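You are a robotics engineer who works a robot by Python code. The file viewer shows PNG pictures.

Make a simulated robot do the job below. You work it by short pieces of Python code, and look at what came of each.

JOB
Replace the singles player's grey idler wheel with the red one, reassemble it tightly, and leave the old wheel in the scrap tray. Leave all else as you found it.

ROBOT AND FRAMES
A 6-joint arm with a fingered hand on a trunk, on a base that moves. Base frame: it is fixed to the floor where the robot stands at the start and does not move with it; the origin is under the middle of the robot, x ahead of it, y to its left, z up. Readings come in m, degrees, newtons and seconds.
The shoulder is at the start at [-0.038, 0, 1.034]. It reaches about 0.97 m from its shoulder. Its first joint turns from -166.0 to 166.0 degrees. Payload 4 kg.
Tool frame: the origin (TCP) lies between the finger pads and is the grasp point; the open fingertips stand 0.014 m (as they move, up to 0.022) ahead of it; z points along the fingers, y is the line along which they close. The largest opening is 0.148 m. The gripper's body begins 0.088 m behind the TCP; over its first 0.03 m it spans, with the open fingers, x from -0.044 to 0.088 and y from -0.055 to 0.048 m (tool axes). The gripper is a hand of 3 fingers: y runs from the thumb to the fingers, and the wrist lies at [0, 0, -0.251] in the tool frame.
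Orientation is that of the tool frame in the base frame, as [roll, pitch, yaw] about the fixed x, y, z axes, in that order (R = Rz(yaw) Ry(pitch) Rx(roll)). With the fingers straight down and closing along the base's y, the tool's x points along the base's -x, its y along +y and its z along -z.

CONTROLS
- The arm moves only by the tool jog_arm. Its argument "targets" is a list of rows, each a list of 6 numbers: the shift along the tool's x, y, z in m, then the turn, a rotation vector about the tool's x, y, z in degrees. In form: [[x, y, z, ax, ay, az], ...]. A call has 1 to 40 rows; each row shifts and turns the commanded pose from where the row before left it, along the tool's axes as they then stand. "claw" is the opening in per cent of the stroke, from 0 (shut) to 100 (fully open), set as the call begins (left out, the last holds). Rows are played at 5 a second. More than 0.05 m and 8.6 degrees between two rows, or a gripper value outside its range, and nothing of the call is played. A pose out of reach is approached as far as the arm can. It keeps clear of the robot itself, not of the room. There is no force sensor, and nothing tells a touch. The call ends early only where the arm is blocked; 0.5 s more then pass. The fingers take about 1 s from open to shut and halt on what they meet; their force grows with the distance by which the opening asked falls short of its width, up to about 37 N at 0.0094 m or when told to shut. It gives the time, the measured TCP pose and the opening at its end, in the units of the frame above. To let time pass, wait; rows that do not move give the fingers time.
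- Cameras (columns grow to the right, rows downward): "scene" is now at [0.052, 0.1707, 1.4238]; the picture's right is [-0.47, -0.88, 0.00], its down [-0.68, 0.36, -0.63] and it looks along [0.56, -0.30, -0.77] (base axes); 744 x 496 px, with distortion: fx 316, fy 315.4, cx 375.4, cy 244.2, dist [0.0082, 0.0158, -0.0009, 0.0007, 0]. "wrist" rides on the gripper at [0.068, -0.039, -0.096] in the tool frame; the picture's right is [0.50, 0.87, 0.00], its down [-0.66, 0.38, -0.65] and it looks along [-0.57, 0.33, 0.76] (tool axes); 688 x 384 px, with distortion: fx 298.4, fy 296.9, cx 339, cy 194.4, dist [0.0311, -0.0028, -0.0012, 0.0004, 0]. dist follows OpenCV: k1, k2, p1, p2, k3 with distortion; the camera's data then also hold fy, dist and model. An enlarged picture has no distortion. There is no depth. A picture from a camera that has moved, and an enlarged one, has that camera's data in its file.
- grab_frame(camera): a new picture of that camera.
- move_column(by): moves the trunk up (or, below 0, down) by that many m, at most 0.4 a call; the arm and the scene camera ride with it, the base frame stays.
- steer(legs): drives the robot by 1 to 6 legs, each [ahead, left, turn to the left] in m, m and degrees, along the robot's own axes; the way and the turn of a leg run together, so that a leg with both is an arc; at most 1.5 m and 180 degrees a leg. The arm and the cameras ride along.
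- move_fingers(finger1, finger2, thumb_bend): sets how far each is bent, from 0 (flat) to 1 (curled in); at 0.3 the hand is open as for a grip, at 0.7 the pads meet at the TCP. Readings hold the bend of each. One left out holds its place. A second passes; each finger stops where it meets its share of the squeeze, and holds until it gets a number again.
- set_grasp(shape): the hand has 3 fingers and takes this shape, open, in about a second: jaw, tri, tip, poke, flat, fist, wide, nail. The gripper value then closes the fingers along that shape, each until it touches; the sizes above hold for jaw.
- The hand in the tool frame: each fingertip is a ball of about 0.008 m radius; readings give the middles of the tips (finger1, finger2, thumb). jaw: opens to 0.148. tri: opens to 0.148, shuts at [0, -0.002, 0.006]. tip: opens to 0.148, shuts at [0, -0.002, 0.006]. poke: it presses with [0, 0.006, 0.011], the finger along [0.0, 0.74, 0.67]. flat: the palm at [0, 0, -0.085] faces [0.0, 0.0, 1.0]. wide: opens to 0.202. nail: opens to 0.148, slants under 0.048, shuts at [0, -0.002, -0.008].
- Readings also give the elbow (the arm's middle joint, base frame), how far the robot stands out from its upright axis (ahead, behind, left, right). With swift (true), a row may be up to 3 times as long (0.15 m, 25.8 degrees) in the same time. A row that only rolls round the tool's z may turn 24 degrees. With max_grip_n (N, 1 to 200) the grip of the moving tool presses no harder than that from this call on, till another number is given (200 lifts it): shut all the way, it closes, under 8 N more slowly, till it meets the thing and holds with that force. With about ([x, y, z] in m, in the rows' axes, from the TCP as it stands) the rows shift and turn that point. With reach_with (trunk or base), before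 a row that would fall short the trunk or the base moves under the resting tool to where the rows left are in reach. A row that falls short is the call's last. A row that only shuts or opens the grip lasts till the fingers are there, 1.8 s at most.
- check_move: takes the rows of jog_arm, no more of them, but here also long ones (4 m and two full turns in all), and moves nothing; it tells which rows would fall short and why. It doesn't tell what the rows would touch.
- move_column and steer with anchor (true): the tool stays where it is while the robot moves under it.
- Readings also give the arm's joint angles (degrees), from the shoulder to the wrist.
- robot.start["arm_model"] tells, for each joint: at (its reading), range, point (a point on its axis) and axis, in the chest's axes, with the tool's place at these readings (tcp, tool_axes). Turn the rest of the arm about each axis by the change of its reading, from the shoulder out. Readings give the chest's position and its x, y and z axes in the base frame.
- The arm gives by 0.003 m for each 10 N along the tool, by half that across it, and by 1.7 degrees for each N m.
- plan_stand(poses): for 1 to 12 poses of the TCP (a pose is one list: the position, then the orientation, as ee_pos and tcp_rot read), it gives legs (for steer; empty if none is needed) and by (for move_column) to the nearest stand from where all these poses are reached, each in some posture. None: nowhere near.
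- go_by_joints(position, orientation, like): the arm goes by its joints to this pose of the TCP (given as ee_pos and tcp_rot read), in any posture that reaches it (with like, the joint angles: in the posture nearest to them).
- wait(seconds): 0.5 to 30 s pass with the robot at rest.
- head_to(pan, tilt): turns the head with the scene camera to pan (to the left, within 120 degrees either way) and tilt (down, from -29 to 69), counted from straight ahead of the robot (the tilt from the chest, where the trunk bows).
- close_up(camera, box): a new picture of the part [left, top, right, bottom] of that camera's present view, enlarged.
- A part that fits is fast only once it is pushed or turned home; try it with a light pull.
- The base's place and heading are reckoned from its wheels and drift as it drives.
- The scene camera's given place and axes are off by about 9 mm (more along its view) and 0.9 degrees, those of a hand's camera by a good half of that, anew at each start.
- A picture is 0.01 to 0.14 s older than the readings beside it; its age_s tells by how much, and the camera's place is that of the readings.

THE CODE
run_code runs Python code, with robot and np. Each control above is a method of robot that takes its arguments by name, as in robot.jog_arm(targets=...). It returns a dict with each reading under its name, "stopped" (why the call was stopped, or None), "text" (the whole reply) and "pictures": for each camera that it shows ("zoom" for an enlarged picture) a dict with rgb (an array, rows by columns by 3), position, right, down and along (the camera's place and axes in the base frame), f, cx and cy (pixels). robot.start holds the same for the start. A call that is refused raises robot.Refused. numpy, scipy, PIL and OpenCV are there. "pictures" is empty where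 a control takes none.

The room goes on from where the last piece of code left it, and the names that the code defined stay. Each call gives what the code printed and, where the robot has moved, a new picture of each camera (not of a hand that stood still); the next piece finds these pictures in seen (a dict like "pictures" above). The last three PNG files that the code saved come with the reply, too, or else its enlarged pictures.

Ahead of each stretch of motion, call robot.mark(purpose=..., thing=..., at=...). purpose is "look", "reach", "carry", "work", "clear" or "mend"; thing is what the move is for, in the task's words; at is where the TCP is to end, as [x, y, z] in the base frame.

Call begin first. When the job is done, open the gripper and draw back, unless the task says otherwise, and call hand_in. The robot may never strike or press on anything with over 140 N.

Request:
begin()

```text
The code runs in /workdir/runs/start0.
time: 0.0
ee_pos: [0.1199, -0.4023, 0.923]
tcp_rot: [-180.0, 0.0, -180.0]
gripper_width: 0.1478
shape: jaw
bend: [0.3, 0.3, 0.3]
fingertips: [[0.0717, 0.0404, 0.0059], [-0.071, 0.0404, 0.0059], [0.0, -0.0826, 0.0062]]
joint angles: [72.2, 14.4, 0.0, 114.6, 13.5, 48.5, -170.9]
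elbow: [0.0625, -0.1235, 1.3761]
trunk travel left (down, up): [-0.185, 0.132]
robot x, y, heading: [0.0016, -0.0028, 0.1]
stands out: [0.26, 0.311, 0.357, 0.493]
chest position: [-0.0678, -0.0003, 1.0397]
chest axes: [[0.9829, 0.0, -0.1841], [0.0, 1.0, 0.0], [0.1841, 0.0, 0.9829]]
head pan, tilt: [-27.8, 50.7]
at 0 s; pictures: scene, wrist
```

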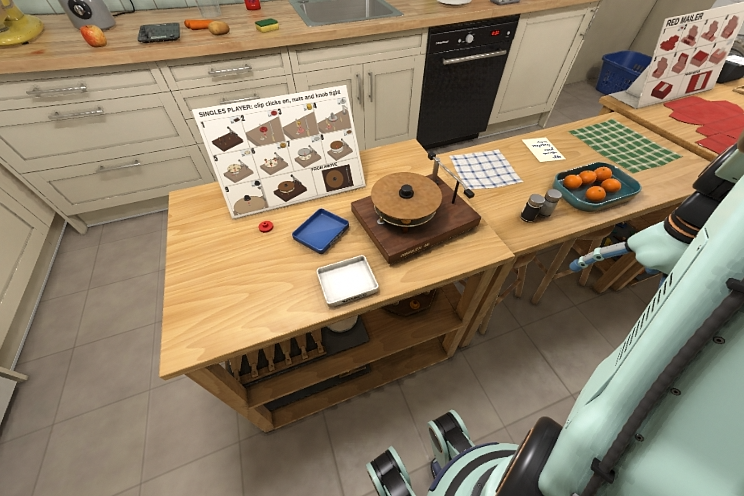

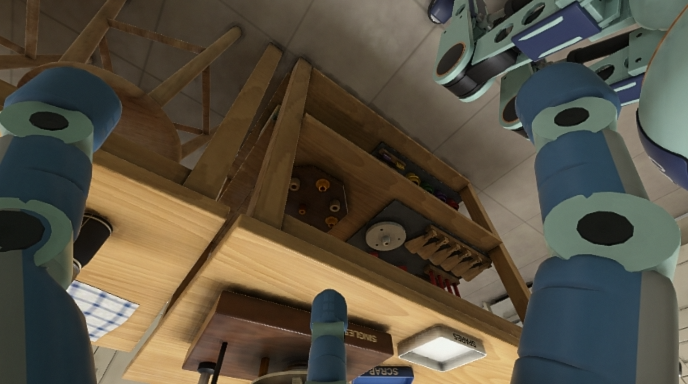

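```python
from PIL import Image
print(robot.start.keys())
print(robot.start['arm_model'])
def zoom(box, name, cam='scene'):
    r=robot.close_up(camera=cam, box=box)
    p=r['pictures']['zoom']
    Image.fromarray(p['rgb']).save(name)
    print(name,p['rgb'].shape,{k:v for k,v in p.items() if k!='rgb'})
    return p
z1=zoom([185,80,375,225],'card.png')
z2=zoom([340,140,490,270],'player.png')
z3=zoom([245,195,395,315],'trays.png')
```

```text
dict_keys(['stopped', 'text', 'time', 'ee_pos', 'tcp_rot', 'gripper_width', 'shape', 'bend', 'fingertips', 'joint angles', 'elbow', 'trunk travel left (down, up)', 'robot x, y, heading', 'stands out', 'chest position', 'chest axes', 'head pan, tilt', 'pictures', 'arm_model'])
{'at': [72.16, 14.42, 0.0, 114.62, 13.54, 48.48, -170.93], 'range': [[-164.0, 164.0], [-84.0, 118.0], [0.0, 0.0], [2.0, 147.0], [-164.0, 164.0], [-115.0, 115.0], [-172.0, 172.0]], 'point': [[0.03, 0.0, -0.1675], [0.03, 0.0, 0.0], [0.0386, -0.0266, 0.1088], [0.0698, -0.1238, 0.3531], [0.1035, -0.2284, 0.313], [0.1594, -0.4021, 0.165], [0.1723, -0.4021, 0.0962]], 'axis': [[0.0, 0.0, -1.0], [0.9519, 0.3063, 0.0], [0.0, 0.0, 0.0], [0.9519, 0.3063, 0.0], [0.2379, -0.7394, -0.6299], [0.9706, 0.1575, 0.1818], [0.1841, 0.0, -0.9829]], 'slides': [False, False, False, False, False, False, False], 'tcp': [0.2056, -0.4021, -0.0814], 'tool_axes': [[-0.9829, 0.0001, -0.1841], [0.0001, 1.0, 0.0], [0.1841, 0.0, -0.9829]]}
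card.png (500, 744, 3) {'position': array([0.052 , 0.1707, 1.4238]), 'right': array([-0.4661, -0.8847,  0.    ]), 'down': array([-0.6846,  0.3607, -0.6334]), 'along': array([ 0.5604, -0.2952, -0.7738]), 'f': 1092.4, 'cx': 700.4, 'cy': 566.0, 'age_s': 0.113}
player.png (500, 744, 3) {'position': array([0.052 , 0.1707, 1.4238]), 'right': array([-0.4661, -0.8847,  0.    ]), 'down': array([-0.6846,  0.3607, -0.6334]), 'along': array([ 0.5604, -0.2952, -0.7738]), 'f': 1215.9, 'cx': 220.1, 'cy': 400.7, 'age_s': 0.113}
trays.png (500, 744, 3) {'position': array([0.052 , 0.1707, 1.4238]), 'right': array([-0.4661, -0.8847,  0.    ]), 'down': array([-0.6846,  0.3607, -0.6334]), 'along': array([ 0.5604, -0.2952, -0.7738]), 'f': 1315.9, 'cx': 602.3, 'cy': 204.9, 'age_s': 0.113}
at 0 s; pictures: card.png, player.png, trays.png
```

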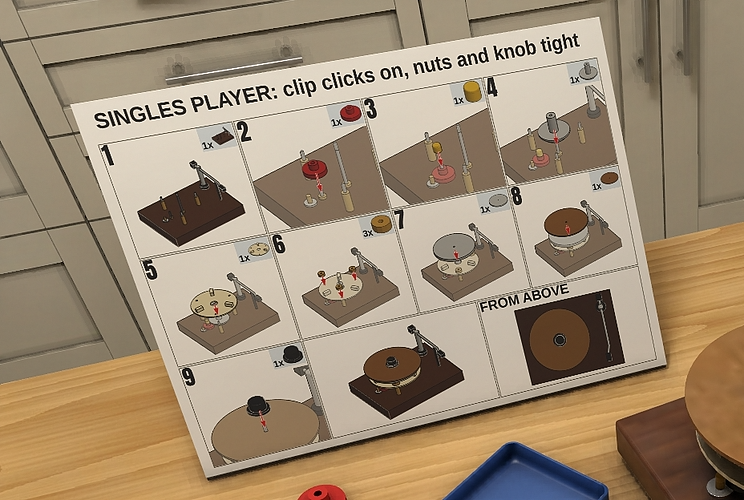

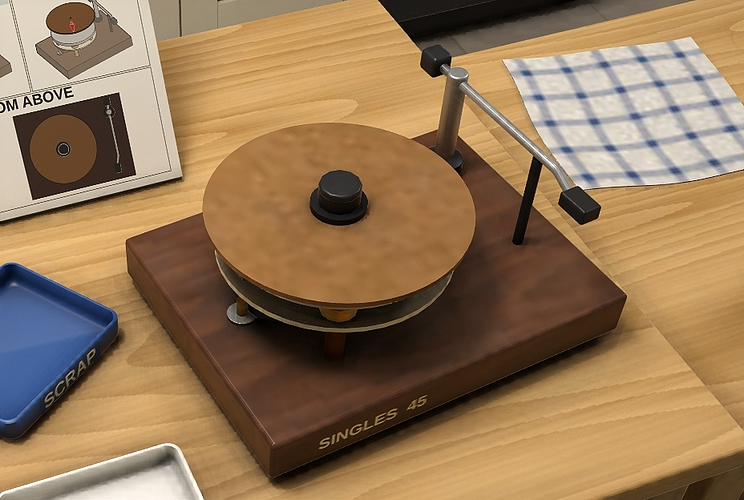

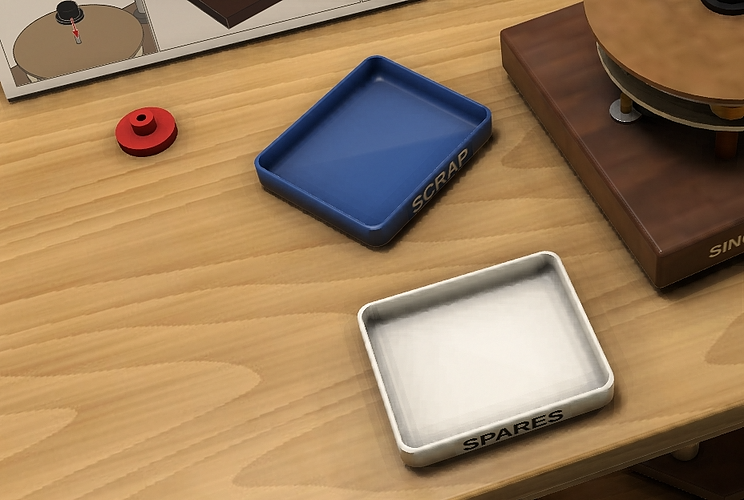

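```python
a=zoom([205,108,295,168],'c1.png')
b=zoom([270,92,360,152],'c2.png')
c=zoom([210,140,300,200],'c3.png')
```

```text
c1.png (500, 744, 3) {'position': array([0.052 , 0.1707, 1.4238]), 'right': array([-0.4661, -0.8847,  0.    ]), 'down': array([-0.6846,  0.3607, -0.6334]), 'along': array([ 0.5604, -0.2952, -0.7738]), 'f': 2623.3, 'cx': 1409.3, 'cy': 1129.4, 'age_s': 0.113}
c2.png (500, 744, 3) {'position': array([0.052 , 0.1707, 1.4238]), 'right': array([-0.4661, -0.8847,  0.    ]), 'down': array([-0.6846,  0.3607, -0.6334]), 'along': array([ 0.5604, -0.2952, -0.7738]), 'f': 2618.7, 'cx': 871.7, 'cy': 1260.9, 'age_s': 0.113}
c3.png (500, 744, 3) {'position': array([0.052 , 0.1707, 1.4238]), 'right': array([-0.4661, -0.8847,  0.    ]), 'down': array([-0.6846,  0.3607, -0.6334]), 'along': array([ 0.5604, -0.2952, -0.7738]), 'f': 2621.0, 'cx': 1368.0, 'cy': 864.8, 'age_s': 0.113}
at 0 s; pictures: c1.png, c2.png, c3.png
```

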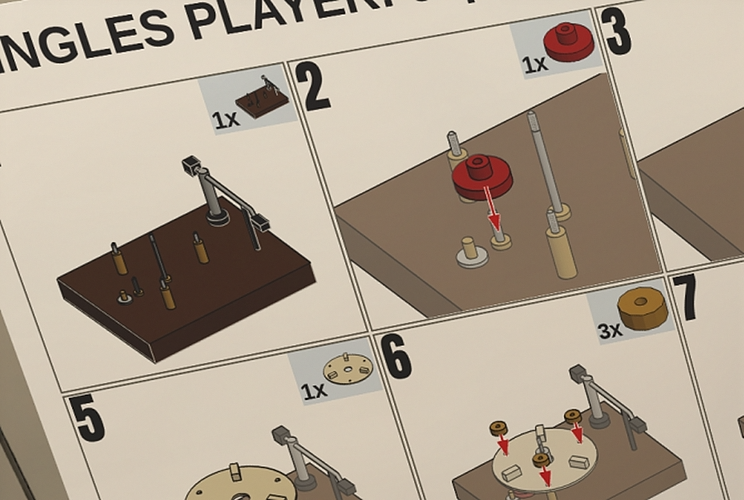

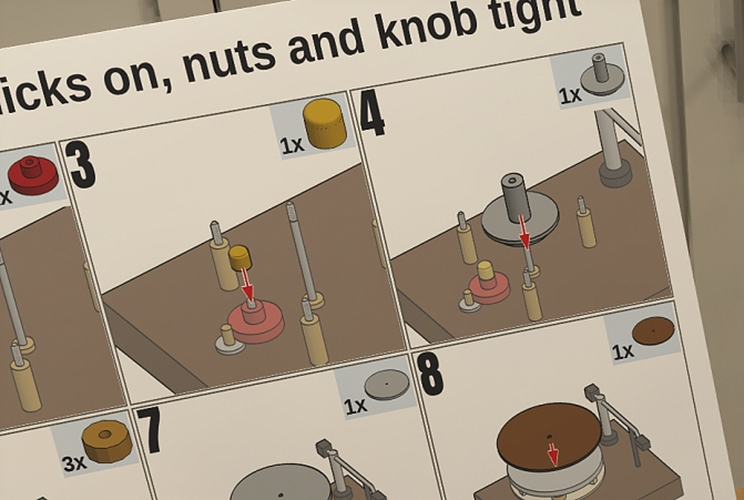

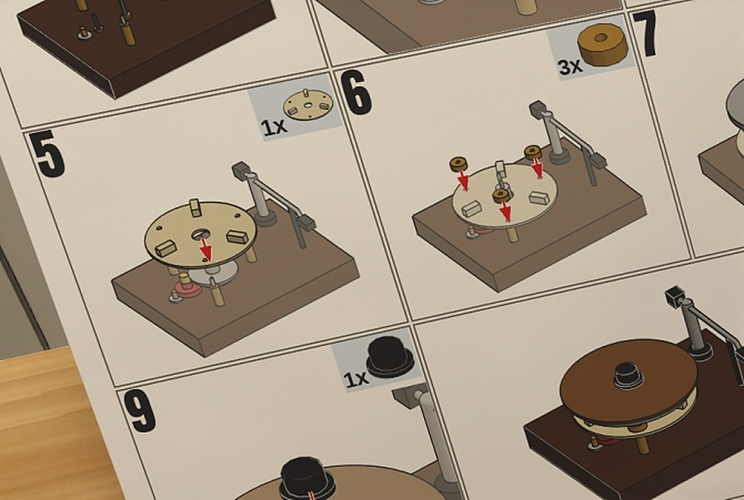

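```python
a=zoom([275,122,365,182],'c4.png')
b=zoom([215,165,305,225],'c5.png')
c=zoom([280,150,370,210],'c6.png')
```

```text
c4.png (500, 744, 3) {'position': array([0.052 , 0.1707, 1.4238]), 'right': array([-0.4661, -0.8847,  0.    ]), 'down': array([-0.6846,  0.3607, -0.6334]), 'along': array([ 0.5604, -0.2952, -0.7738]), 'f': 2616.3, 'cx': 830.3, 'cy': 1013.0, 'age_s': 0.113}
c5.png (500, 744, 3) {'position': array([0.052 , 0.1707, 1.4238]), 'right': array([-0.4661, -0.8847,  0.    ]), 'down': array([-0.6846,  0.3607, -0.6334]), 'along': array([ 0.5604, -0.2952, -0.7738]), 'f': 2621.0, 'cx': 1327.4, 'cy': 657.6, 'age_s': 0.113}
c6.png (500, 744, 3) {'position': array([0.052 , 0.1707, 1.4238]), 'right': array([-0.4661, -0.8847,  0.    ]), 'down': array([-0.6846,  0.3607, -0.6334]), 'along': array([ 0.5604, -0.2952, -0.7738]), 'f': 2613.9, 'cx': 788.4, 'cy': 781.1, 'age_s': 0.113}
at 0 s; pictures: c4.png, c5.png, c6.png
```

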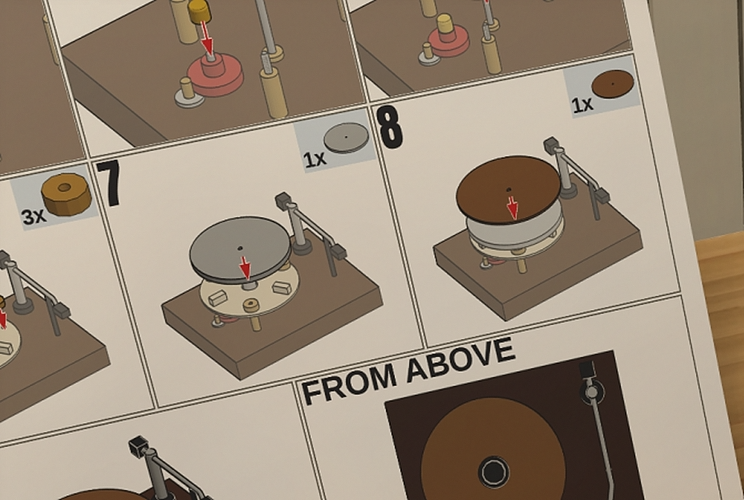

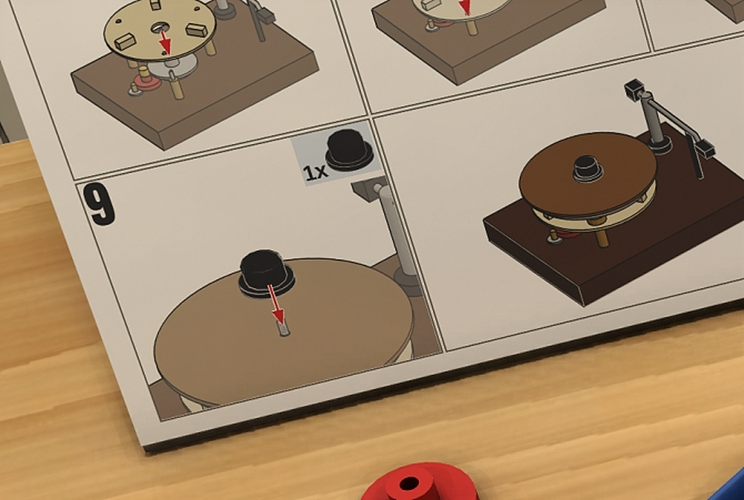

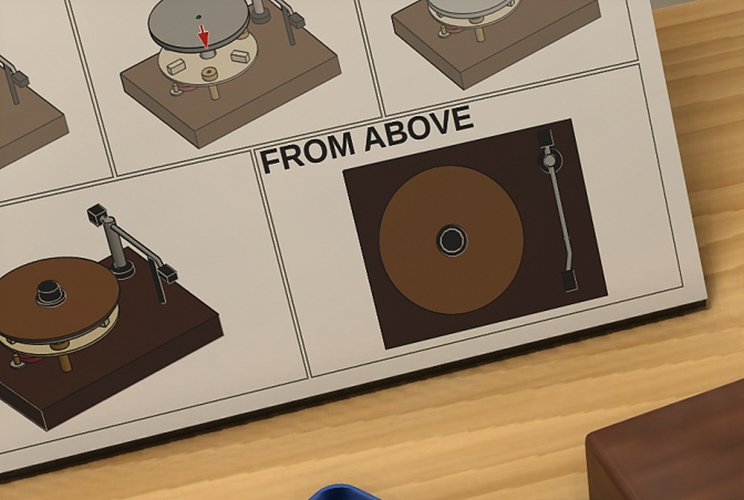

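```python
import cv2, pickle
S0=robot.start['pictures']
for k,v in S0.items(): print(k,{a:b for a,b in v.items() if a!='rgb'})
zp=zoom([360,165,455,235],'p1.png')
zw=zoom([170,270,370,384],'w1.png','wrist')
zw2=zoom([330,280,530,384],'w2.png','wrist')
```

```text
scene {'position': array([0.052 , 0.1707, 1.4238]), 'right': array([-0.4661, -0.8847,  0.    ]), 'down': array([-0.6846,  0.3607, -0.6334]), 'along': array([ 0.5604, -0.2952, -0.7738]), 'f': 316.0, 'cx': 375.4, 'cy': 244.2, 'fy': 315.4, 'dist': array([ 0.0082,  0.0158, -0.0009,  0.0007,  0.    ]), 'model': 'radial', 'age_s': 0.113}
wrist {'position': array([ 0.0516, -0.4421,  1.0179]), 'right': array([-4.998e-01,  8.662e-01, -1.000e-04]), 'down': array([0.6547, 0.3779, 0.6546]), 'along': array([ 0.567 ,  0.3271, -0.756 ]), 'f': 298.4, 'cx': 339.0, 'cy': 194.4, 'fy': 296.9, 'dist': array([ 0.0311, -0.0028, -0.0012,  0.0004,  0.    ]), 'model': 'radial', 'age_s': 0.117}
p1.png (500, 744, 3) {'position': array([0.052 , 0.1707, 1.4238]), 'right': array([-0.4661, -0.8847,  0.    ]), 'down': array([-0.6846,  0.3607, -0.6334]), 'along': array([ 0.5604, -0.2952, -0.7738]), 'f': 2255.0, 'cx': 143.2, 'cy': 565.5, 'age_s': 0.113}
w1.png (382, 688, 3) {'position': array([ 0.0516, -0.4421,  1.0179]), 'right': array([-4.998e-01,  8.662e-01, -1.000e-04]), 'down': array([0.6547, 0.3779, 0.6546]), 'along': array([ 0.567 ,  0.3271, -0.756 ]), 'f': 1006.1, 'cx': 573.9, 'cy': -254.1, 'age_s': 0.117}
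w2.png (382, 688, 3) {'position': array([ 0.0516, -0.4421,  1.0179]), 'right': array([-4.998e-01,  8.662e-01, -1.000e-04]), 'down': array([0.6547, 0.3779, 0.6546]), 'along': array([ 0.567 ,  0.3271, -0.756 ]), 'f': 1040.5, 'cx': 31.4, 'cy': -286.3, 'age_s': 0.117}
at 0 s; pictures: p1.png, w1.png, w2.png
```

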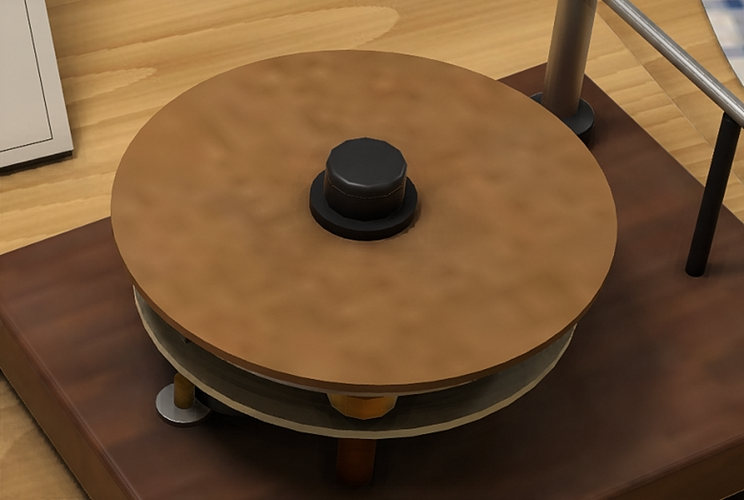

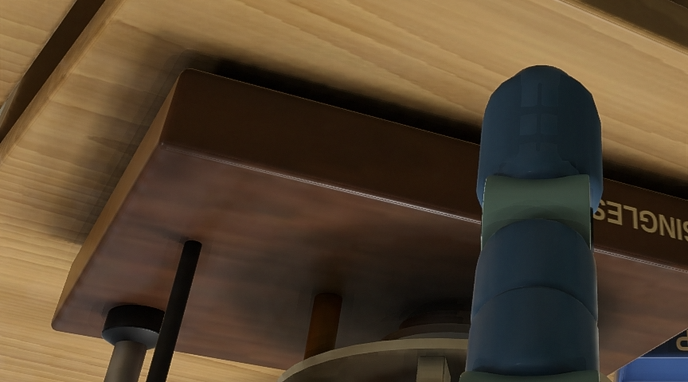

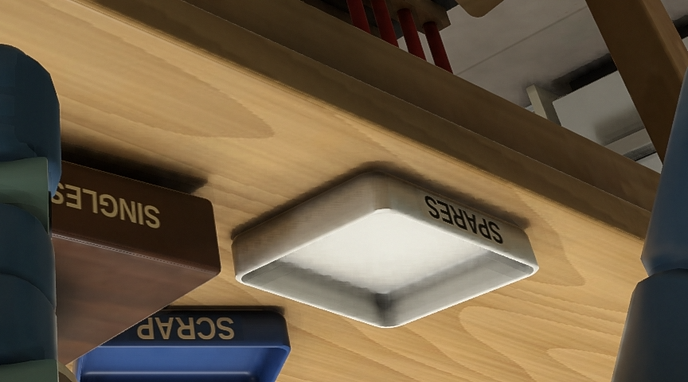

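```python
from scipy.spatial.transform import Rotation as Rot
from scipy.optimize import least_squares
np.set_printoptions(precision=4,suppress=True,linewidth=150)
def axes(p):
    M=np.array([p['right'],p['down'],p['along']]).T
    u,s,vt=np.linalg.svd(M); return u@vt
def ray(p,uv):
    u,v=uv
    if 'dist' in p and p['dist'] is not None:
        K=np.array([[p['f'],0,p['cx']],[0,p.get('fy',p['f']),p['cy']],[0,0,1]])
        x,y=cv2.undistortPoints(np.array([[[u,v]]],float),K,np.array(p['dist'],float))[0,0]
    else:
        x,y=(u-p['cx'])/p['f'],(v-p['cy'])/p.get('fy',p['f'])
    d=axes(p)@np.array([x,y,1.]); return np.array(p['position'],float),d/np.linalg.norm(d)
def proj(p,P):
    P=np.atleast_2d(np.array(P,float)); c=(P-p['position'])@axes(p)
    x=c[:,0]/c[:,2]; y=c[:,1]/c[:,2]
    if 'dist' in p and p['dist'] is not None:
        k1,k2,p1,p2,k3=p['dist']; r2=x*x+y*y; k=1+k1*r2+k2*r2**2+k3*r2**3
        x,y=x*k+2*p1*x*y+p2*(r2+2*x*x), y*k+p1*(r2+2*y*y)+2*p2*x*y
    return np.stack([p['f']*x+p['cx'],p.get('fy',p['f'])*y+p['cy']],1)
def onz(p,uv,z):
    o,d=ray(p,uv); return o+d*(z-o[2])/d[2]
def tri(*obs):
    A=np.zeros((3,3));b=np.zeros(3);rs=[ray(p,uv) for p,uv in obs]
    for o,d in rs:
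        M=np.eye(3)-np.outer(d,d);A+=M;b+=M@o
    X=np.linalg.solve(A,b)
    return X,[round(float(np.linalg.norm(np.cross(X-o,d))),4) for o,d in rs]
print('FR top',tri((z2,(627,293)),(zw,(161,144))))
print('FL top',tri((z2,(271,447)),(zw2,(220,271))))
print('FL bot',tri((z2,(273,479)),(zw2,(211,201))))
print('FR bot',tri((z2,(616,325)),(zw,(183,70))))
print('rest',tri((z2,(518,242)),(zw,(191,243))))
print('tray FR',tri((z3,(612,385)),(zw2,(382,207))))
print('tray FL',tri((z3,(407,452)),(zw2,(538,269))))
print('tray BR',tri((z3,(552,253)),(zw2,(237,280))))
print('tray BL',tri((z3,(360,308)),(zw2,(388,327))))
print('table corner',tri((S0['scene'],(515,255)),(S0['wrist'],(240,217))))
```

```text
FR top (array([ 0.4667, -0.3847,  0.8041]), [0.0147, 0.0147])
FL top (array([ 0.4658, -0.0857,  0.8031]), [0.0127, 0.0127])
FL bot (array([ 0.4637, -0.087 ,  0.77  ]), [0.013, 0.013])
FR bot (array([ 0.4673, -0.3854,  0.7701]), [0.0151, 0.0151])
rest (array([ 0.5467, -0.3479,  0.8053]), [0.016, 0.016])
tray FR (array([ 0.4102, -0.0241,  0.7809]), [0.0116, 0.0116])
tray FL (array([0.4226, 0.0974, 0.7836]), [0.0105, 0.0105])
tray BR (array([ 0.5107, -0.037 ,  0.7833]), [0.013, 0.013])
tray BL (array([0.5254, 0.0844, 0.7834]), [0.0112, 0.0112])
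table corner (array([ 0.3427, -0.4119,  0.7447]), [0.0086, 0.0086])
at 0 s; pictures: none, as the robot has not moved
```

```python
import time
from PIL import ImageDraw
def RPY(r): return Rot.from_euler('xyz',r,degrees=True).as_matrix()
st=robot.start
def tips_world(r): return np.array(r['ee_pos'])+np.array(r['fingertips'])@RPY(r['tcp_rot']).T
T=tips_world(st); print(T, proj(S0['scene'],T), proj(S0['wrist'],T))
def draw(p,name,pts=(),lines=(),r=3):
    im=Image.fromarray(p['rgb']).convert('RGB'); d=ImageDraw.Draw(im)
    for L in lines:
        uv=proj(p,L); d.line([tuple(x) for x in uv],fill=(0,255,0),width=1)
    for P in pts:
        u,v=proj(p,P)[0]; d.line([(u-r,v),(u+r,v)],fill=(255,0,255)); d.line([(u,v-r),(u,v+r)],fill=(255,0,255))
    im.save(name)
def ball(p,c,rad):
    d=c-p['position']; d/=np.linalg.norm(d); a=np.cross(d,[0.3,0.2,1]);a/=np.linalg.norm(a);b=np.cross(d,a)
    t=np.linspace(0,2*np.pi,50); return c+rad*(np.outer(np.cos(t),a)+np.outer(np.sin(t),b))
zf=zoom([560,215,680,295],'f.png')
draw(zf,'f.png',T,[ball(zf,t,0.008) for t in T])
draw(S0['wrist'],'fw.png',T,[ball(S0['wrist'],t,0.008) for t in T])
AM=st['arm_model']
def fk_chest(q):
    R=np.eye(3);t=np.zeros(3)
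    for i in range(7):
        ax=np.array(AM['axis'][i]); 
        if np.linalg.norm(ax)<.5: continue
        ax=ax/np.linalg.norm(ax); p=np.array(AM['point'][i]); Ri=Rot.from_rotvec(ax*np.radians(q[i]-AM['at'][i])).as_matrix()
        t=t+R@(p-Ri@p); R=R@Ri
    return R@np.array(AM['tcp'])+t, R@np.array(AM['tool_axes']).T
def fk(q,r):
    C=np.array(r['chest axes']).T; p,R=fk_chest(q); return np.array(r['chest position'])+C@p, C@R
def ik(p,R,r,q0=None):
    q0=np.array(r['joint angles'] if q0 is None else q0,float); idx=[0,1,3,4,5,6]
    def f(x):
        q=q0.copy();q[idx]=x;pp,RR=fk(q,r);return np.r_[pp-p,0.3*Rot.from_matrix(RR@R.T).as_rotvec()]
    s=least_squares(f,q0[idx]);q=q0.copy();q[idx]=s.x;return q,np.linalg.norm(s.fun)
def Rdown(yaw): return RPY([180,0,yaw])
print(fk(st['joint angles'],st))
for P in [(0.58,-0.19,0.9),(0.58,-0.19,0.82),(0.48,0.25,0.77),(0.68,0.3,0.77),(0.7,0.13,0.77)]:
    print(P,ik(np.array(P),Rdown(90),st,[10,30,0,90,0,60,0]))
for z in (0.86,0.87,0.88):
    print(z,[onz(zp,uv,z) for uv in [(111,215),(618,225),(345,50),(380,385),(364,200)]])
```

```text
[[ 0.0482 -0.3619  0.9171]
 [ 0.1909 -0.3619  0.9171]
 [ 0.1199 -0.4849  0.9168]] [[653.5326 321.0685]
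 [581.7512 261.1729]
 [658.0386 263.6089]] [[554.6859  79.9304]
 [338.7699 285.4385]
 [125.083   81.6248]]
f.png (500, 744, 3) {'position': array([0.052 , 0.1707, 1.4238]), 'right': array([-0.4661, -0.8847,  0.    ]), 'down': array([-0.6846,  0.3607, -0.6334]), 'along': array([ 0.5604, -0.2952, -0.7738]), 'f': 1982.5, 'cx': -1138.8, 'cy': 181.8, 'age_s': 0.113}
(array([ 0.119 , -0.4026,  0.9221]), array([[-1.    ,  0.0007, -0.0004],
       [ 0.0007,  1.    , -0.0005],
       [ 0.0004, -0.0005, -1.    ]]))
(0.58, -0.19, 0.9) (array([ 17.9254,  40.0936,   0.    ,  61.7274,   3.5058,  68.112 , -18.9432]), np.float64(3.884889988568815e-11))
(0.58, -0.19, 0.82) (array([ 17.5133,  45.4306,   0.    ,  65.1608,   3.6973,  59.334 , -19.1156]), np.float64(1.4028404647620355e-06))
(0.48, 0.25, 0.77) (array([-26.0594,  40.3773,   0.    ,  86.7792,  -6.746 ,  43.491 ,  30.5811]), np.float64(1.284680226875506e-06))
(0.68, 0.3, 0.77) (array([-22.9653,  75.5186,   0.    ,  12.0798,  -4.19  ,  77.5039,  23.1541]), np.float64(0.042056112330325586))
(0.7, 0.13, 0.77) (array([-10.148 ,  74.8176,   0.    ,  12.0845,  -1.8778,  80.2219,  10.2204]), np.float64(0.019893901099808268))
0.86 [array([ 0.6142, -0.112 ,  0.86  ]), array([ 0.5222, -0.2749,  0.86  ]), array([ 0.6572, -0.2388,  0.86  ]), array([ 0.4935, -0.1544,  0.86  ]), array([ 0.5776, -0.1992,  0.86  ])]
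0.87 [array([ 0.6042, -0.107 ,  0.87  ]), array([ 0.5139, -0.267 ,  0.87  ]), array([ 0.6465, -0.2315,  0.87  ]), array([ 0.4857, -0.1487,  0.87  ]), array([ 0.5683, -0.1926,  0.87  ])]
0.88 [array([ 0.5943, -0.102 ,  0.88  ]), array([ 0.5056, -0.2591,  0.88  ]), array([ 0.6357, -0.2243,  0.88  ]), array([ 0.4778, -0.1429,  0.88  ]), array([ 0.559 , -0.1861,  0.88  ])]
at 0 s; pictures: f.png, fw.png
```

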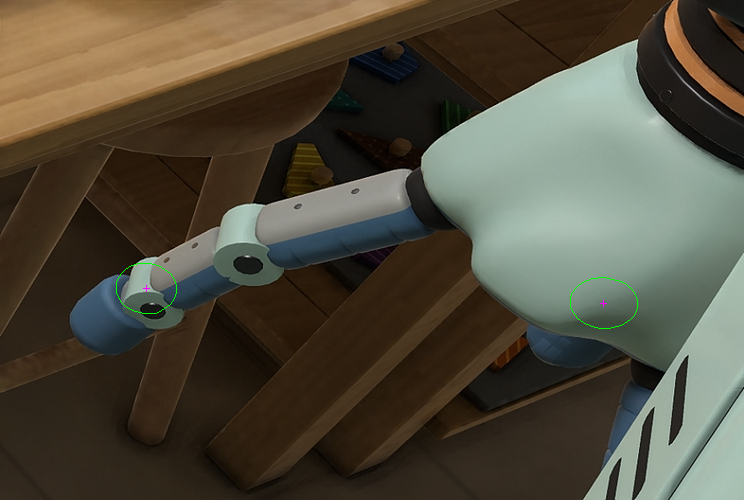

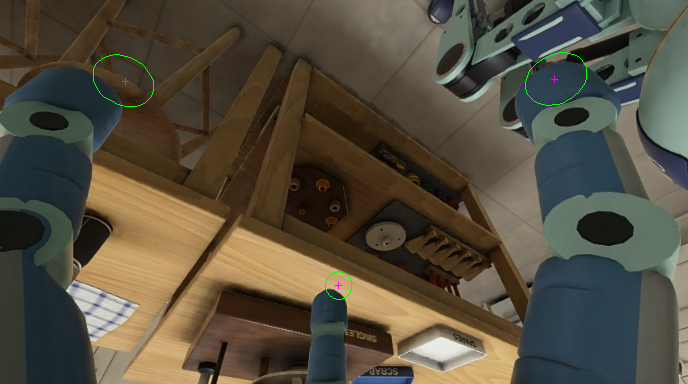

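```python
sc=S0['scene']
for n,uv in dict(tFL=(160,377),tBL=(168,193),tFR=(515,255),tBR=(416,138),cardL=(233,220),cardR=(366,186),red=(266,228),scrapc=(321,233),spc=(348,284)).items():
    print(n,onz(sc,uv,0.755))
print('card top',onz(sc,(193,110),0.95),onz(sc,(346,85),0.95))
for poses in ([[0.58,-0.19,0.9,180,0,90],[0.48,0.3,0.765,180,0,90],[0.68,0.17,0.77,180,0,90],[0.62,0.02,0.78,180,0,90]],
              [[0.58,-0.19,0.9,180,0,90],[0.48,0.3,0.765,180,0,90]],[[0.68,0.17,0.77,180,0,90]]):
    print(robot.plan_stand(poses=poses)['text'])
def row_between(p0,R0,p1,R1):
    return list(R0.T@(p1-p0))+list(Rot.from_matrix(R0.T@R1).as_rotvec(degrees=True))
p0=np.array(st['ee_pos']);R0=RPY(st['tcp_rot'])
W=[(np.array([0.4,-0.25,1.0]),Rdown(90)),(np.array([0.58,-0.19,1.0]),Rdown(0)),(np.array([0.58,-0.19,0.9]),Rdown(-90)),(np.array([0.58,-0.19,1.0]),Rdown(0)),(np.array([0.68,0.17,0.9]),Rdown(90)),(np.array([0.68,0.17,0.77]),Rdown(90))]
rows=[];a,b=p0,R0
for p,R in W: rows.append(row_between(a,b,p,R));a,b=p,R
print(robot.check_move(targets=rows))
```

```text
tFL [0.4317 0.4625 0.755 ]
tBL [1.0222 0.3937 0.755 ]
tFR [ 0.3308 -0.3946  0.755 ]
tBR [ 0.9229 -0.4607  0.755 ]
cardL [0.8102 0.2401 0.755 ]
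cardR [ 0.7651 -0.1707  0.755 ]
red [0.7347 0.1639 0.755 ]
scrapc [0.6439 0.0321 0.755 ]
spc [0.455  0.0352 0.755 ]
card top [1.0955 0.2264 0.95  ] [ 1.0377 -0.2395  0.95  ]
legs: [[0.075, 0.0, 0.0]]
by: 0.1
legs: [[0.075, -0.075, 0.0]]
by: 0.0
legs: [[0.15, 0.375, 0.0]]
by: 0.0
{'stopped': None, 'text': 'would fall short: row 5, 6 (row 5: the arm is stretched; short by 0.054 m and 12.0 degrees; no clear posture reaches the last pose from here; it does with the base 0.1 m ahead and 0.0 to the left; it does with the tool turned by [21.0, -21.0, 0.0] degrees about the base axes; with reach_with the robot looks for a place from which the rows are in reach)\nfingertips at the last pose, as now bent (base frame): [[0.721, 0.241, 0.763], [0.721, 0.099, 0.763], [0.598, 0.17, 0.763]]', 'would fall short': 'row 5, 6 (row 5: the arm is stretched; short by 0.054 m and 12.0 degrees; no clear posture reaches the last pose from here; it does with the base 0.1 m ahead and 0.0 to the left; it does with the tool turned by [21.0, -21.0, 0.0] degrees about the base axes; with reach_with the robot looks for a place from which the rows are in reach)', 'fingertips at the last pose, as now bent (base frame)': [[0.721, 0.241, 0.763], [0.721, 0.099, 0.763], [0.598, 0.17, 0.763]], 'pictures': {}}
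at 0 s; pictures: scene, wrist
```

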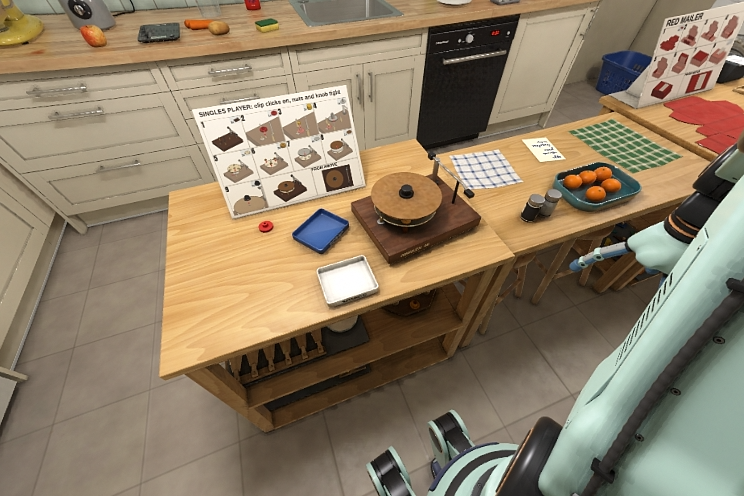

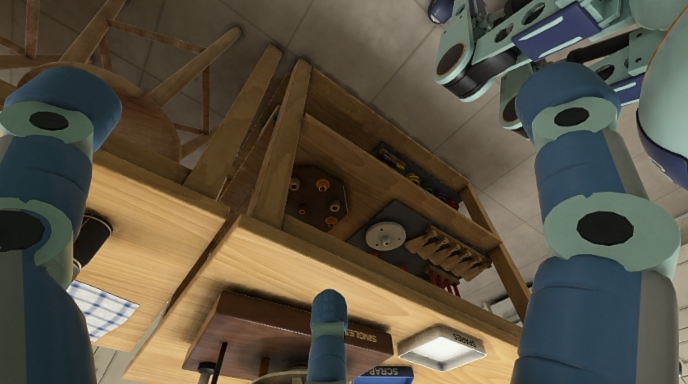

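```python
zl=zoom([230,300,530,496],'legs.png')
for n,uv in dict(legFL=(268,431),legFR=(451,357),leg2=(468,346)).items(): print(n,onz(sc,uv,0.0))
for z in (0.1,0.15,0.2,0.25):
    print(z,onz(sc,(378,453),z),onz(sc,(441,414),z))
W=S0['wrist']
print(tri((sc,(451,357)),(W,(305,60))))
print(tri((sc,(441,414)),(W,(450,90))))
```

```text
legs.png (500, 744, 3) {'position': array([0.052 , 0.1707, 1.4238]), 'right': array([-0.4661, -0.8847,  0.    ]), 'down': array([-0.6846,  0.3607, -0.6334]), 'along': array([ 0.5604, -0.2952, -0.7738]), 'f': 785.9, 'cx': 361.0, 'cy': -123.0, 'age_s': 0.113}
legFL [0.4425 0.4396 0.    ]
legFR [ 0.3433 -0.3668  0.    ]
leg2 [ 0.3482 -0.4664  0.    ]
0.1 [0.1694 0.099  0.1   ] [ 0.167  -0.1674  0.1   ]
0.15 [0.165  0.1017 0.15  ] [ 0.1626 -0.1546  0.15  ]
0.2 [0.1606 0.1044 0.2   ] [ 0.1583 -0.1418  0.2   ]
0.25 [0.1561 0.1071 0.25  ] [ 0.1539 -0.1291  0.25  ]
(array([ 0.3625, -0.38  , -0.0214]), [0.015, 0.015])
(array([ 0.1491, -0.1003,  0.3649]), [0.0052, 0.0052])
at 0 s; pictures: legs.png
```

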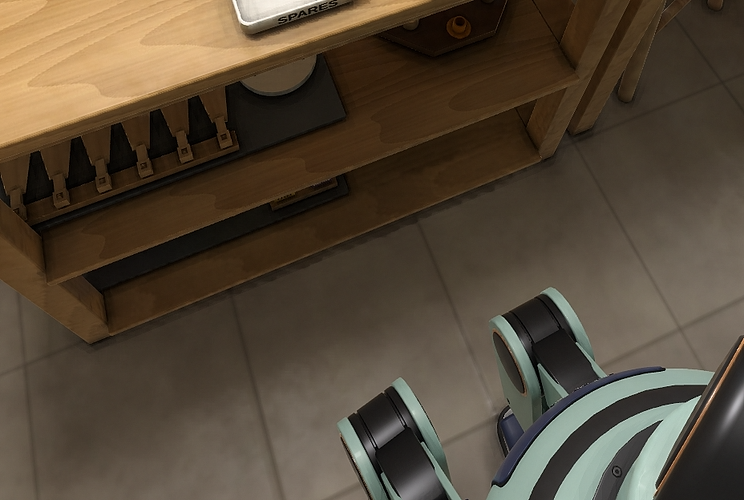

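```python
LOG=[]
last=st
def upd(r,show=True):
    global last
    if 'ee_pos' in r: last=r
    LOG.append({k:v for k,v in r.items() if k!='pictures'})
    if show: print('t',r.get('time'),'stop',r.get('stopped'),'pos',r.get('ee_pos'),'rot',r.get('tcp_rot'),'w',r.get('gripper_width'),'bend',r.get('bend'),'q',r.get('joint angles'),'chest',r.get('chest position'))
    return r
robot.mark(purpose='reach',thing='singles player',at=[0.21,-0.402,0.923])
r=upd(robot.steer(legs=[[0.09,0,0]]))
print(r['text'])
```

```text
t 1.4 stop None pos [0.2122, -0.4011, 0.9219] rot [-180.0, 0.0, -179.9] w 0.1478 bend [0.3, 0.3, 0.3] q [72.2, 14.4, 0.0, 114.6, 13.5, 48.5, -170.9] chest [0.0236, -0.0003, 1.0406]
time: 1.4
ee_pos: [0.2122, -0.4011, 0.9219]
tcp_rot: [-180.0, 0.0, -179.9]
gripper_width: 0.1478
shape: jaw
bend: [0.3, 0.3, 0.3]
fingertips: [[0.0717, 0.0404, 0.0059], [-0.071, 0.0404, 0.0059], [0.0, -0.0826, 0.0062]]
joint angles: [72.2, 14.4, 0.0, 114.6, 13.5, 48.5, -170.9]
elbow: [0.1576, -0.1217, 1.3728]
trunk travel left (down, up): [-0.185, 0.132]
robot x, y, heading: [0.0914, -0.0007, 0.2]
stands out: [0.26, 0.311, 0.357, 0.493]
chest position: [0.0236, -0.0003, 1.0406]
chest axes: [[0.9828, 0.0022, -0.1846], [-0.0023, 1.0, 0.0], [0.1845, 0.0004, 0.9828]]
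head pan, tilt: [-27.8, 50.7]
at 1 s; pictures: scene, wrist
```

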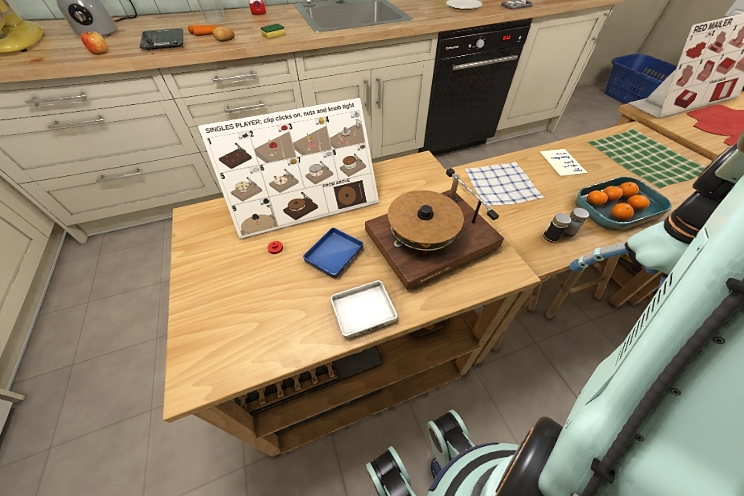

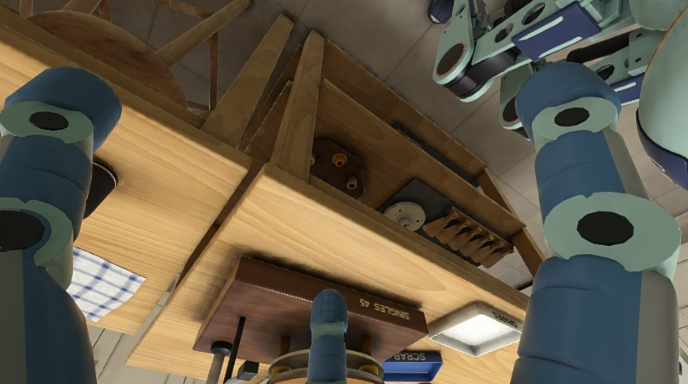

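```python
VIEWS={}
def tiles(cam,nx,ny,region=None):
    Wd,H=(688,384) if cam=='wrist' else (744,496)
    l,t,r_,b=region or (0,0,Wd,H); out=[]
    for j in range(ny):
        for i in range(nx):
            box=[int(l+(r_-l)*i/nx),int(t+(b-t)*j/ny),int(l+(r_-l)*(i+1)/nx),int(t+(b-t)*(j+1)/ny)]
            p=robot.close_up(camera=cam,box=box)['pictures']['zoom']; p['box']=box; out.append(p)
    return out
def capture(name,cam='wrist',nx=3,ny=3,region=None):
    g=robot.grab_frame(camera=cam); full=g['pictures'][cam]
    VIEWS[name]=dict(cam=cam,full=full,tiles=tiles(cam,nx,ny,region),r={k:v for k,v in last.items() if k!='pictures'},cmd=(CMD[0].copy(),CMD[1]))
    return VIEWS[name]
# commanded pose: position, unwrapped yaw (tool straight down)
CMD=[np.array([0.2116,-0.4016,0.9225]),180.1]
t0=time.time()
v=capture('w1'); s=capture('s1','scene',3,3,(160,90,560,357))
print(time.time()-t0,[ (p['f'],p['cx'],p['cy'],p['rgb'].shape) for p in v['tiles']])
def plan(way,step=0.04,ang=8.4,rnd=0.03,ease=True):
    """way: list of (x,y,z,yaw); rounded corners; returns absolute samples"""
    P=[np.r_[CMD[0],CMD[1]]]+[np.array(w,float) for w in way]
    pts=[P[0]]
    for i in range(1,len(P)-1):
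        a,b,c=P[i-1],P[i],P[i+1]
        la=np.linalg.norm((b-a)[:3]);lc=np.linalg.norm((c-b)[:3])
        d=min(rnd,0.5*la,0.5*lc)
        if d<1e-4: pts.append(b); continue
        s0=b+(a-b)*d/la;s1=b+(c-b)*d/lc
        for t in np.linspace(0,1,12): pts.append((1-t)**2*s0+2*t*(1-t)*b+t*t*s1)
    pts.append(P[-1]); pts=np.array(pts)
    d=np.diff(pts,axis=0); L=np.maximum(np.linalg.norm(d[:,:3],axis=1)/step,np.abs(d[:,3])/ang)+1e-9
    S=np.r_[0,np.cumsum(L)]; tot=S[-1]
    n=max(1,int(np.ceil(tot-1e-6)))
    w=np.ones(n)
    if ease and n>=3:
        w=np.r_[0.5,np.ones(n-1),0.55,0.25]
    s=np.cumsum(w)/w.sum()*tot
    return np.stack([np.interp(s,S,pts[:,k]) for k in range(4)],1)
def rows_of(samples):
    rows=[];p,y=CMD[0].copy(),CMD[1]
    for s in samples:
        rows.append([float(x) for x in Rdown(y).T@(s[:3]-p)]+[0.,0.,float(-(s[3]-y))]); p,y=s[:3],s[3]
    return rows
def play(samples,show=True,**kw):
    r=None
    for i in range(0,len(samples),40):
        ch=samples[i:i+40]
        r=robot.jog_arm(targets=rows_of(ch),**kw); kw.pop('claw',None)
        upd(r,show and i+40>=len(samples))
        CMD[0]=np.array(ch[-1][:3]);CMD[1]=float(ch[-1][3])
        LOG[-1]['cmd']=np.r_[CMD[0],CMD[1]]
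        if r['stopped']:
            print('STOPPED',r['text']); break
    if show: print('   err mm',np.round((np.array(r['ee_pos'])-CMD[0])*1000,1),'rot err',np.round(Rot.from_matrix(RPY(r['tcp_rot'])@Rdown(CMD[1]).T).as_rotvec(degrees=True),2))
    return r
def go(way,step=0.04,ang=8.4,rnd=0.03,ease=True,show=True,**kw):
    return play(plan(way,step,ang,rnd,ease),show,**kw)
sm=plan([(0.30,-0.33,1.0,140),(0.42,-0.26,1.03,85)])
print(len(sm),robot.check_move(targets=rows_of(sm))['text'])
for P,y in [((0.42,-0.26,1.03),85),((0.58,-0.19,0.9),-90),((0.58,-0.19,0.9),235)]:
    print(ik(np.array(P),Rdown(y),last,[20,30,0,90,0,60,71-y]))
```

```text
13.102880716323853 [(893.1, 996.5, 574.1, (382, 688, 3)), (902.3, 330.8, 582.3, (382, 688, 3)), (892.6, -333.7, 573.2, (382, 688, 3)), (890.9, 997.4, 197.9, (382, 688, 3)), (888.1, 330.8, 197.9, (382, 688, 3)), (892.0, -336.0, 197.9, (382, 688, 3)), (892.6, 997.3, -180.6, (382, 688, 3)), (897.1, 330.7, -185.4, (382, 688, 3)), (892.6, -334.8, -180.1, (382, 688, 3))]
14 every row is in reach
fingertips at the last pose, as now bent (base frame): [[0.466, -0.193, 1.023], [0.454, -0.335, 1.023], [0.337, -0.253, 1.023]]
(array([ 39.6226,   4.3605,   0.    , 102.0877,   7.4358,  65.5052, -37.0998]), np.float64(1.8723140555672165e-08))
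(array([ 21.0541,  26.475 ,   0.    ,  87.7899,   4.597 ,  55.8824, 156.8283]), np.float64(7.702011524671694e-10))
(array([  21.0544,   26.4721,    0.    ,   87.7952,    4.5975,   55.8801, -168.1724]), np.float64(7.659607561132919e-10))
at 1 s; pictures: scene, wrist, 040_zoom.png, 041_zoom.png, 042_zoom.png
```

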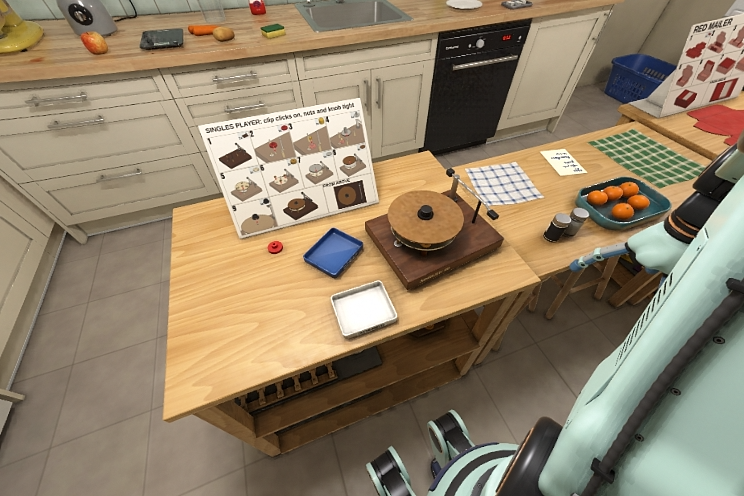

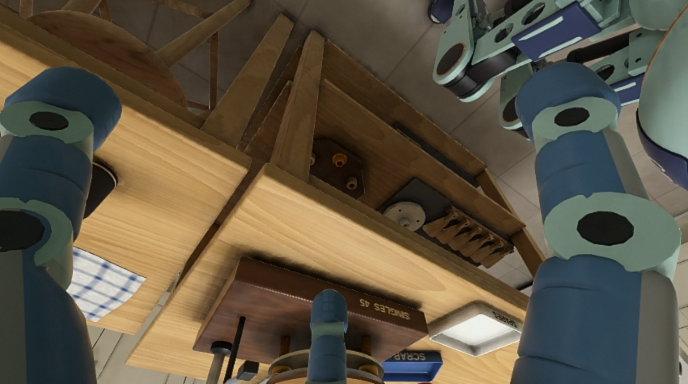

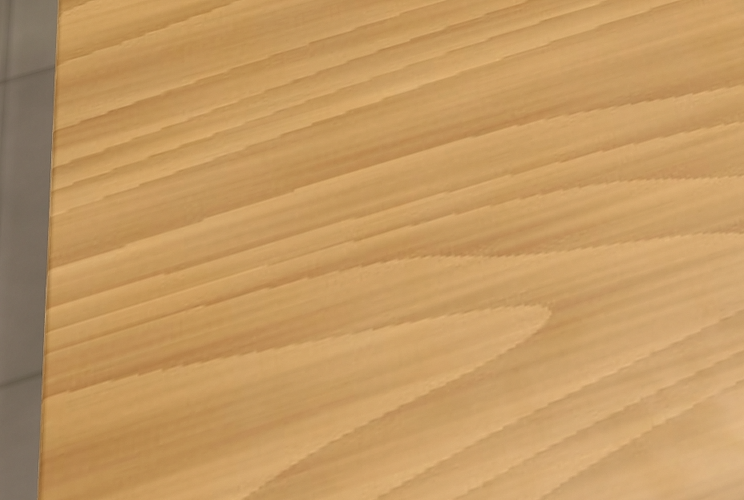

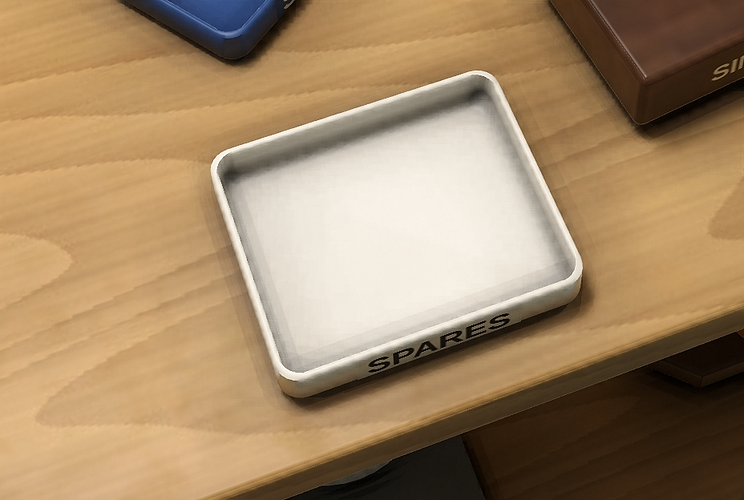

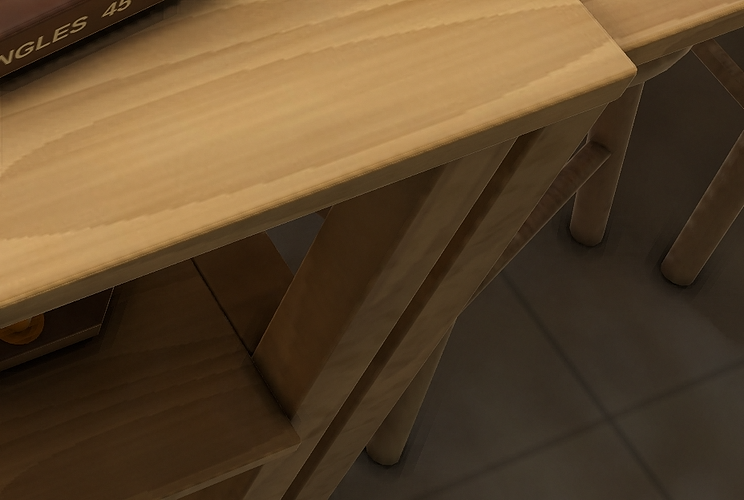

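```python
def show(*ps):
    for i,p in enumerate(ps): Image.fromarray(p['rgb'] if isinstance(p,dict) else p).save(f'show{i}.png')
robot.mark(purpose='reach',thing='knob',at=[0.575,-0.19,0.89])
go([(0.31,-0.34,0.985,145),(0.43,-0.27,1.0,100)])
v2=capture('w2')
go([(0.53,-0.21,1.0,10)])
v3=capture('w3')
show(v2['full'])
```

```text
t 4.2 stop None pos [0.4314, -0.2694, 0.9992] rot [-179.7, 0.0, 99.8] w 0.1478 bend [0.3, 0.3, 0.3] q [39.2, 8.0, 0.0, 102.1, 7.4, 62.0, -51.8] chest [0.0237, -0.0002, 1.0406]
   err mm [ 1.4  0.6 -0.8] rot err [-0.05  0.3  -0.2 ]
t 7.4 stop None pos [0.5291, -0.2106, 1.0005] rot [-179.8, 0.2, 9.9] w 0.1478 bend [0.3, 0.3, 0.3] q [26.2, 15.2, 0.0, 89.6, 5.0, 66.0, 52.3] chest [0.0236, -0.0003, 1.0406]
   err mm [-0.9 -0.6  0.5] rot err [ 0.16  0.23 -0.1 ]
at 7 s; pictures: scene, wrist, show0.png
```

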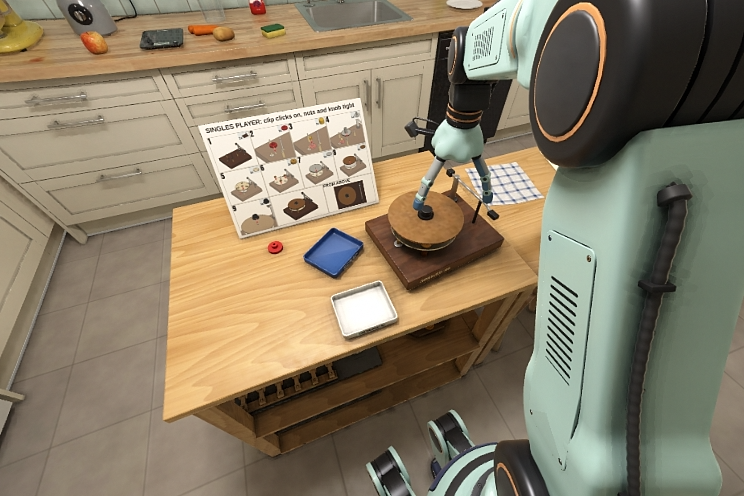

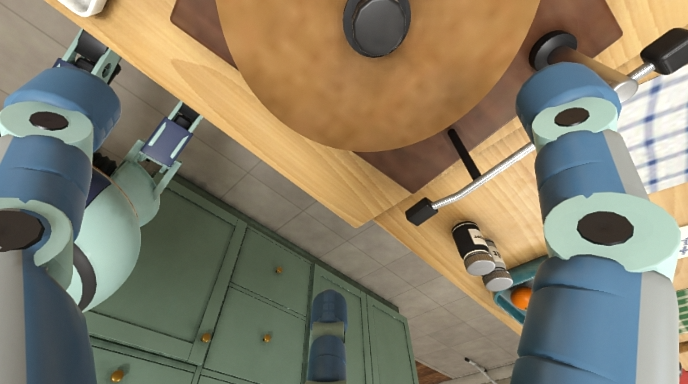

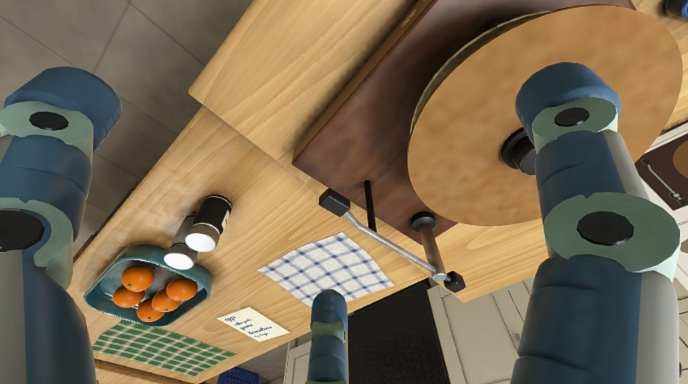

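```python
X,e=tri((v3['full'],(381,22)),(VIEWS['s1']['full'],(426,209.5)));print(X,e)
go([(0.565,-0.195,0.975,-60),(0.575,-0.188,0.95,-94)],claw=45)
v4=capture('w4')
print(last['fingertips'])
```

```text
[ 0.5766 -0.2035  0.8777] [0.0058, 0.0058]
t 10.7 stop None pos [0.5763, -0.1879, 0.9493] rot [179.7, 0.0, -93.8] w 0.066 bend [0.52, 0.52, 0.52] q [21.4, 22.7, 0.0, 85.5, 4.3, 62.3, 160.9] chest [0.0237, -0.0003, 1.0406]
   err mm [ 1.3  0.1 -0.7] rot err [0.02 0.3  0.2 ]
[[0.0351, 0.0202, 0.0059], [-0.0342, 0.0198, 0.0064], [-0.0004, -0.0402, 0.0058]]
at 11 s; pictures: scene, wrist, 076_zoom.png, 077_zoom.png, 078_zoom.png
```

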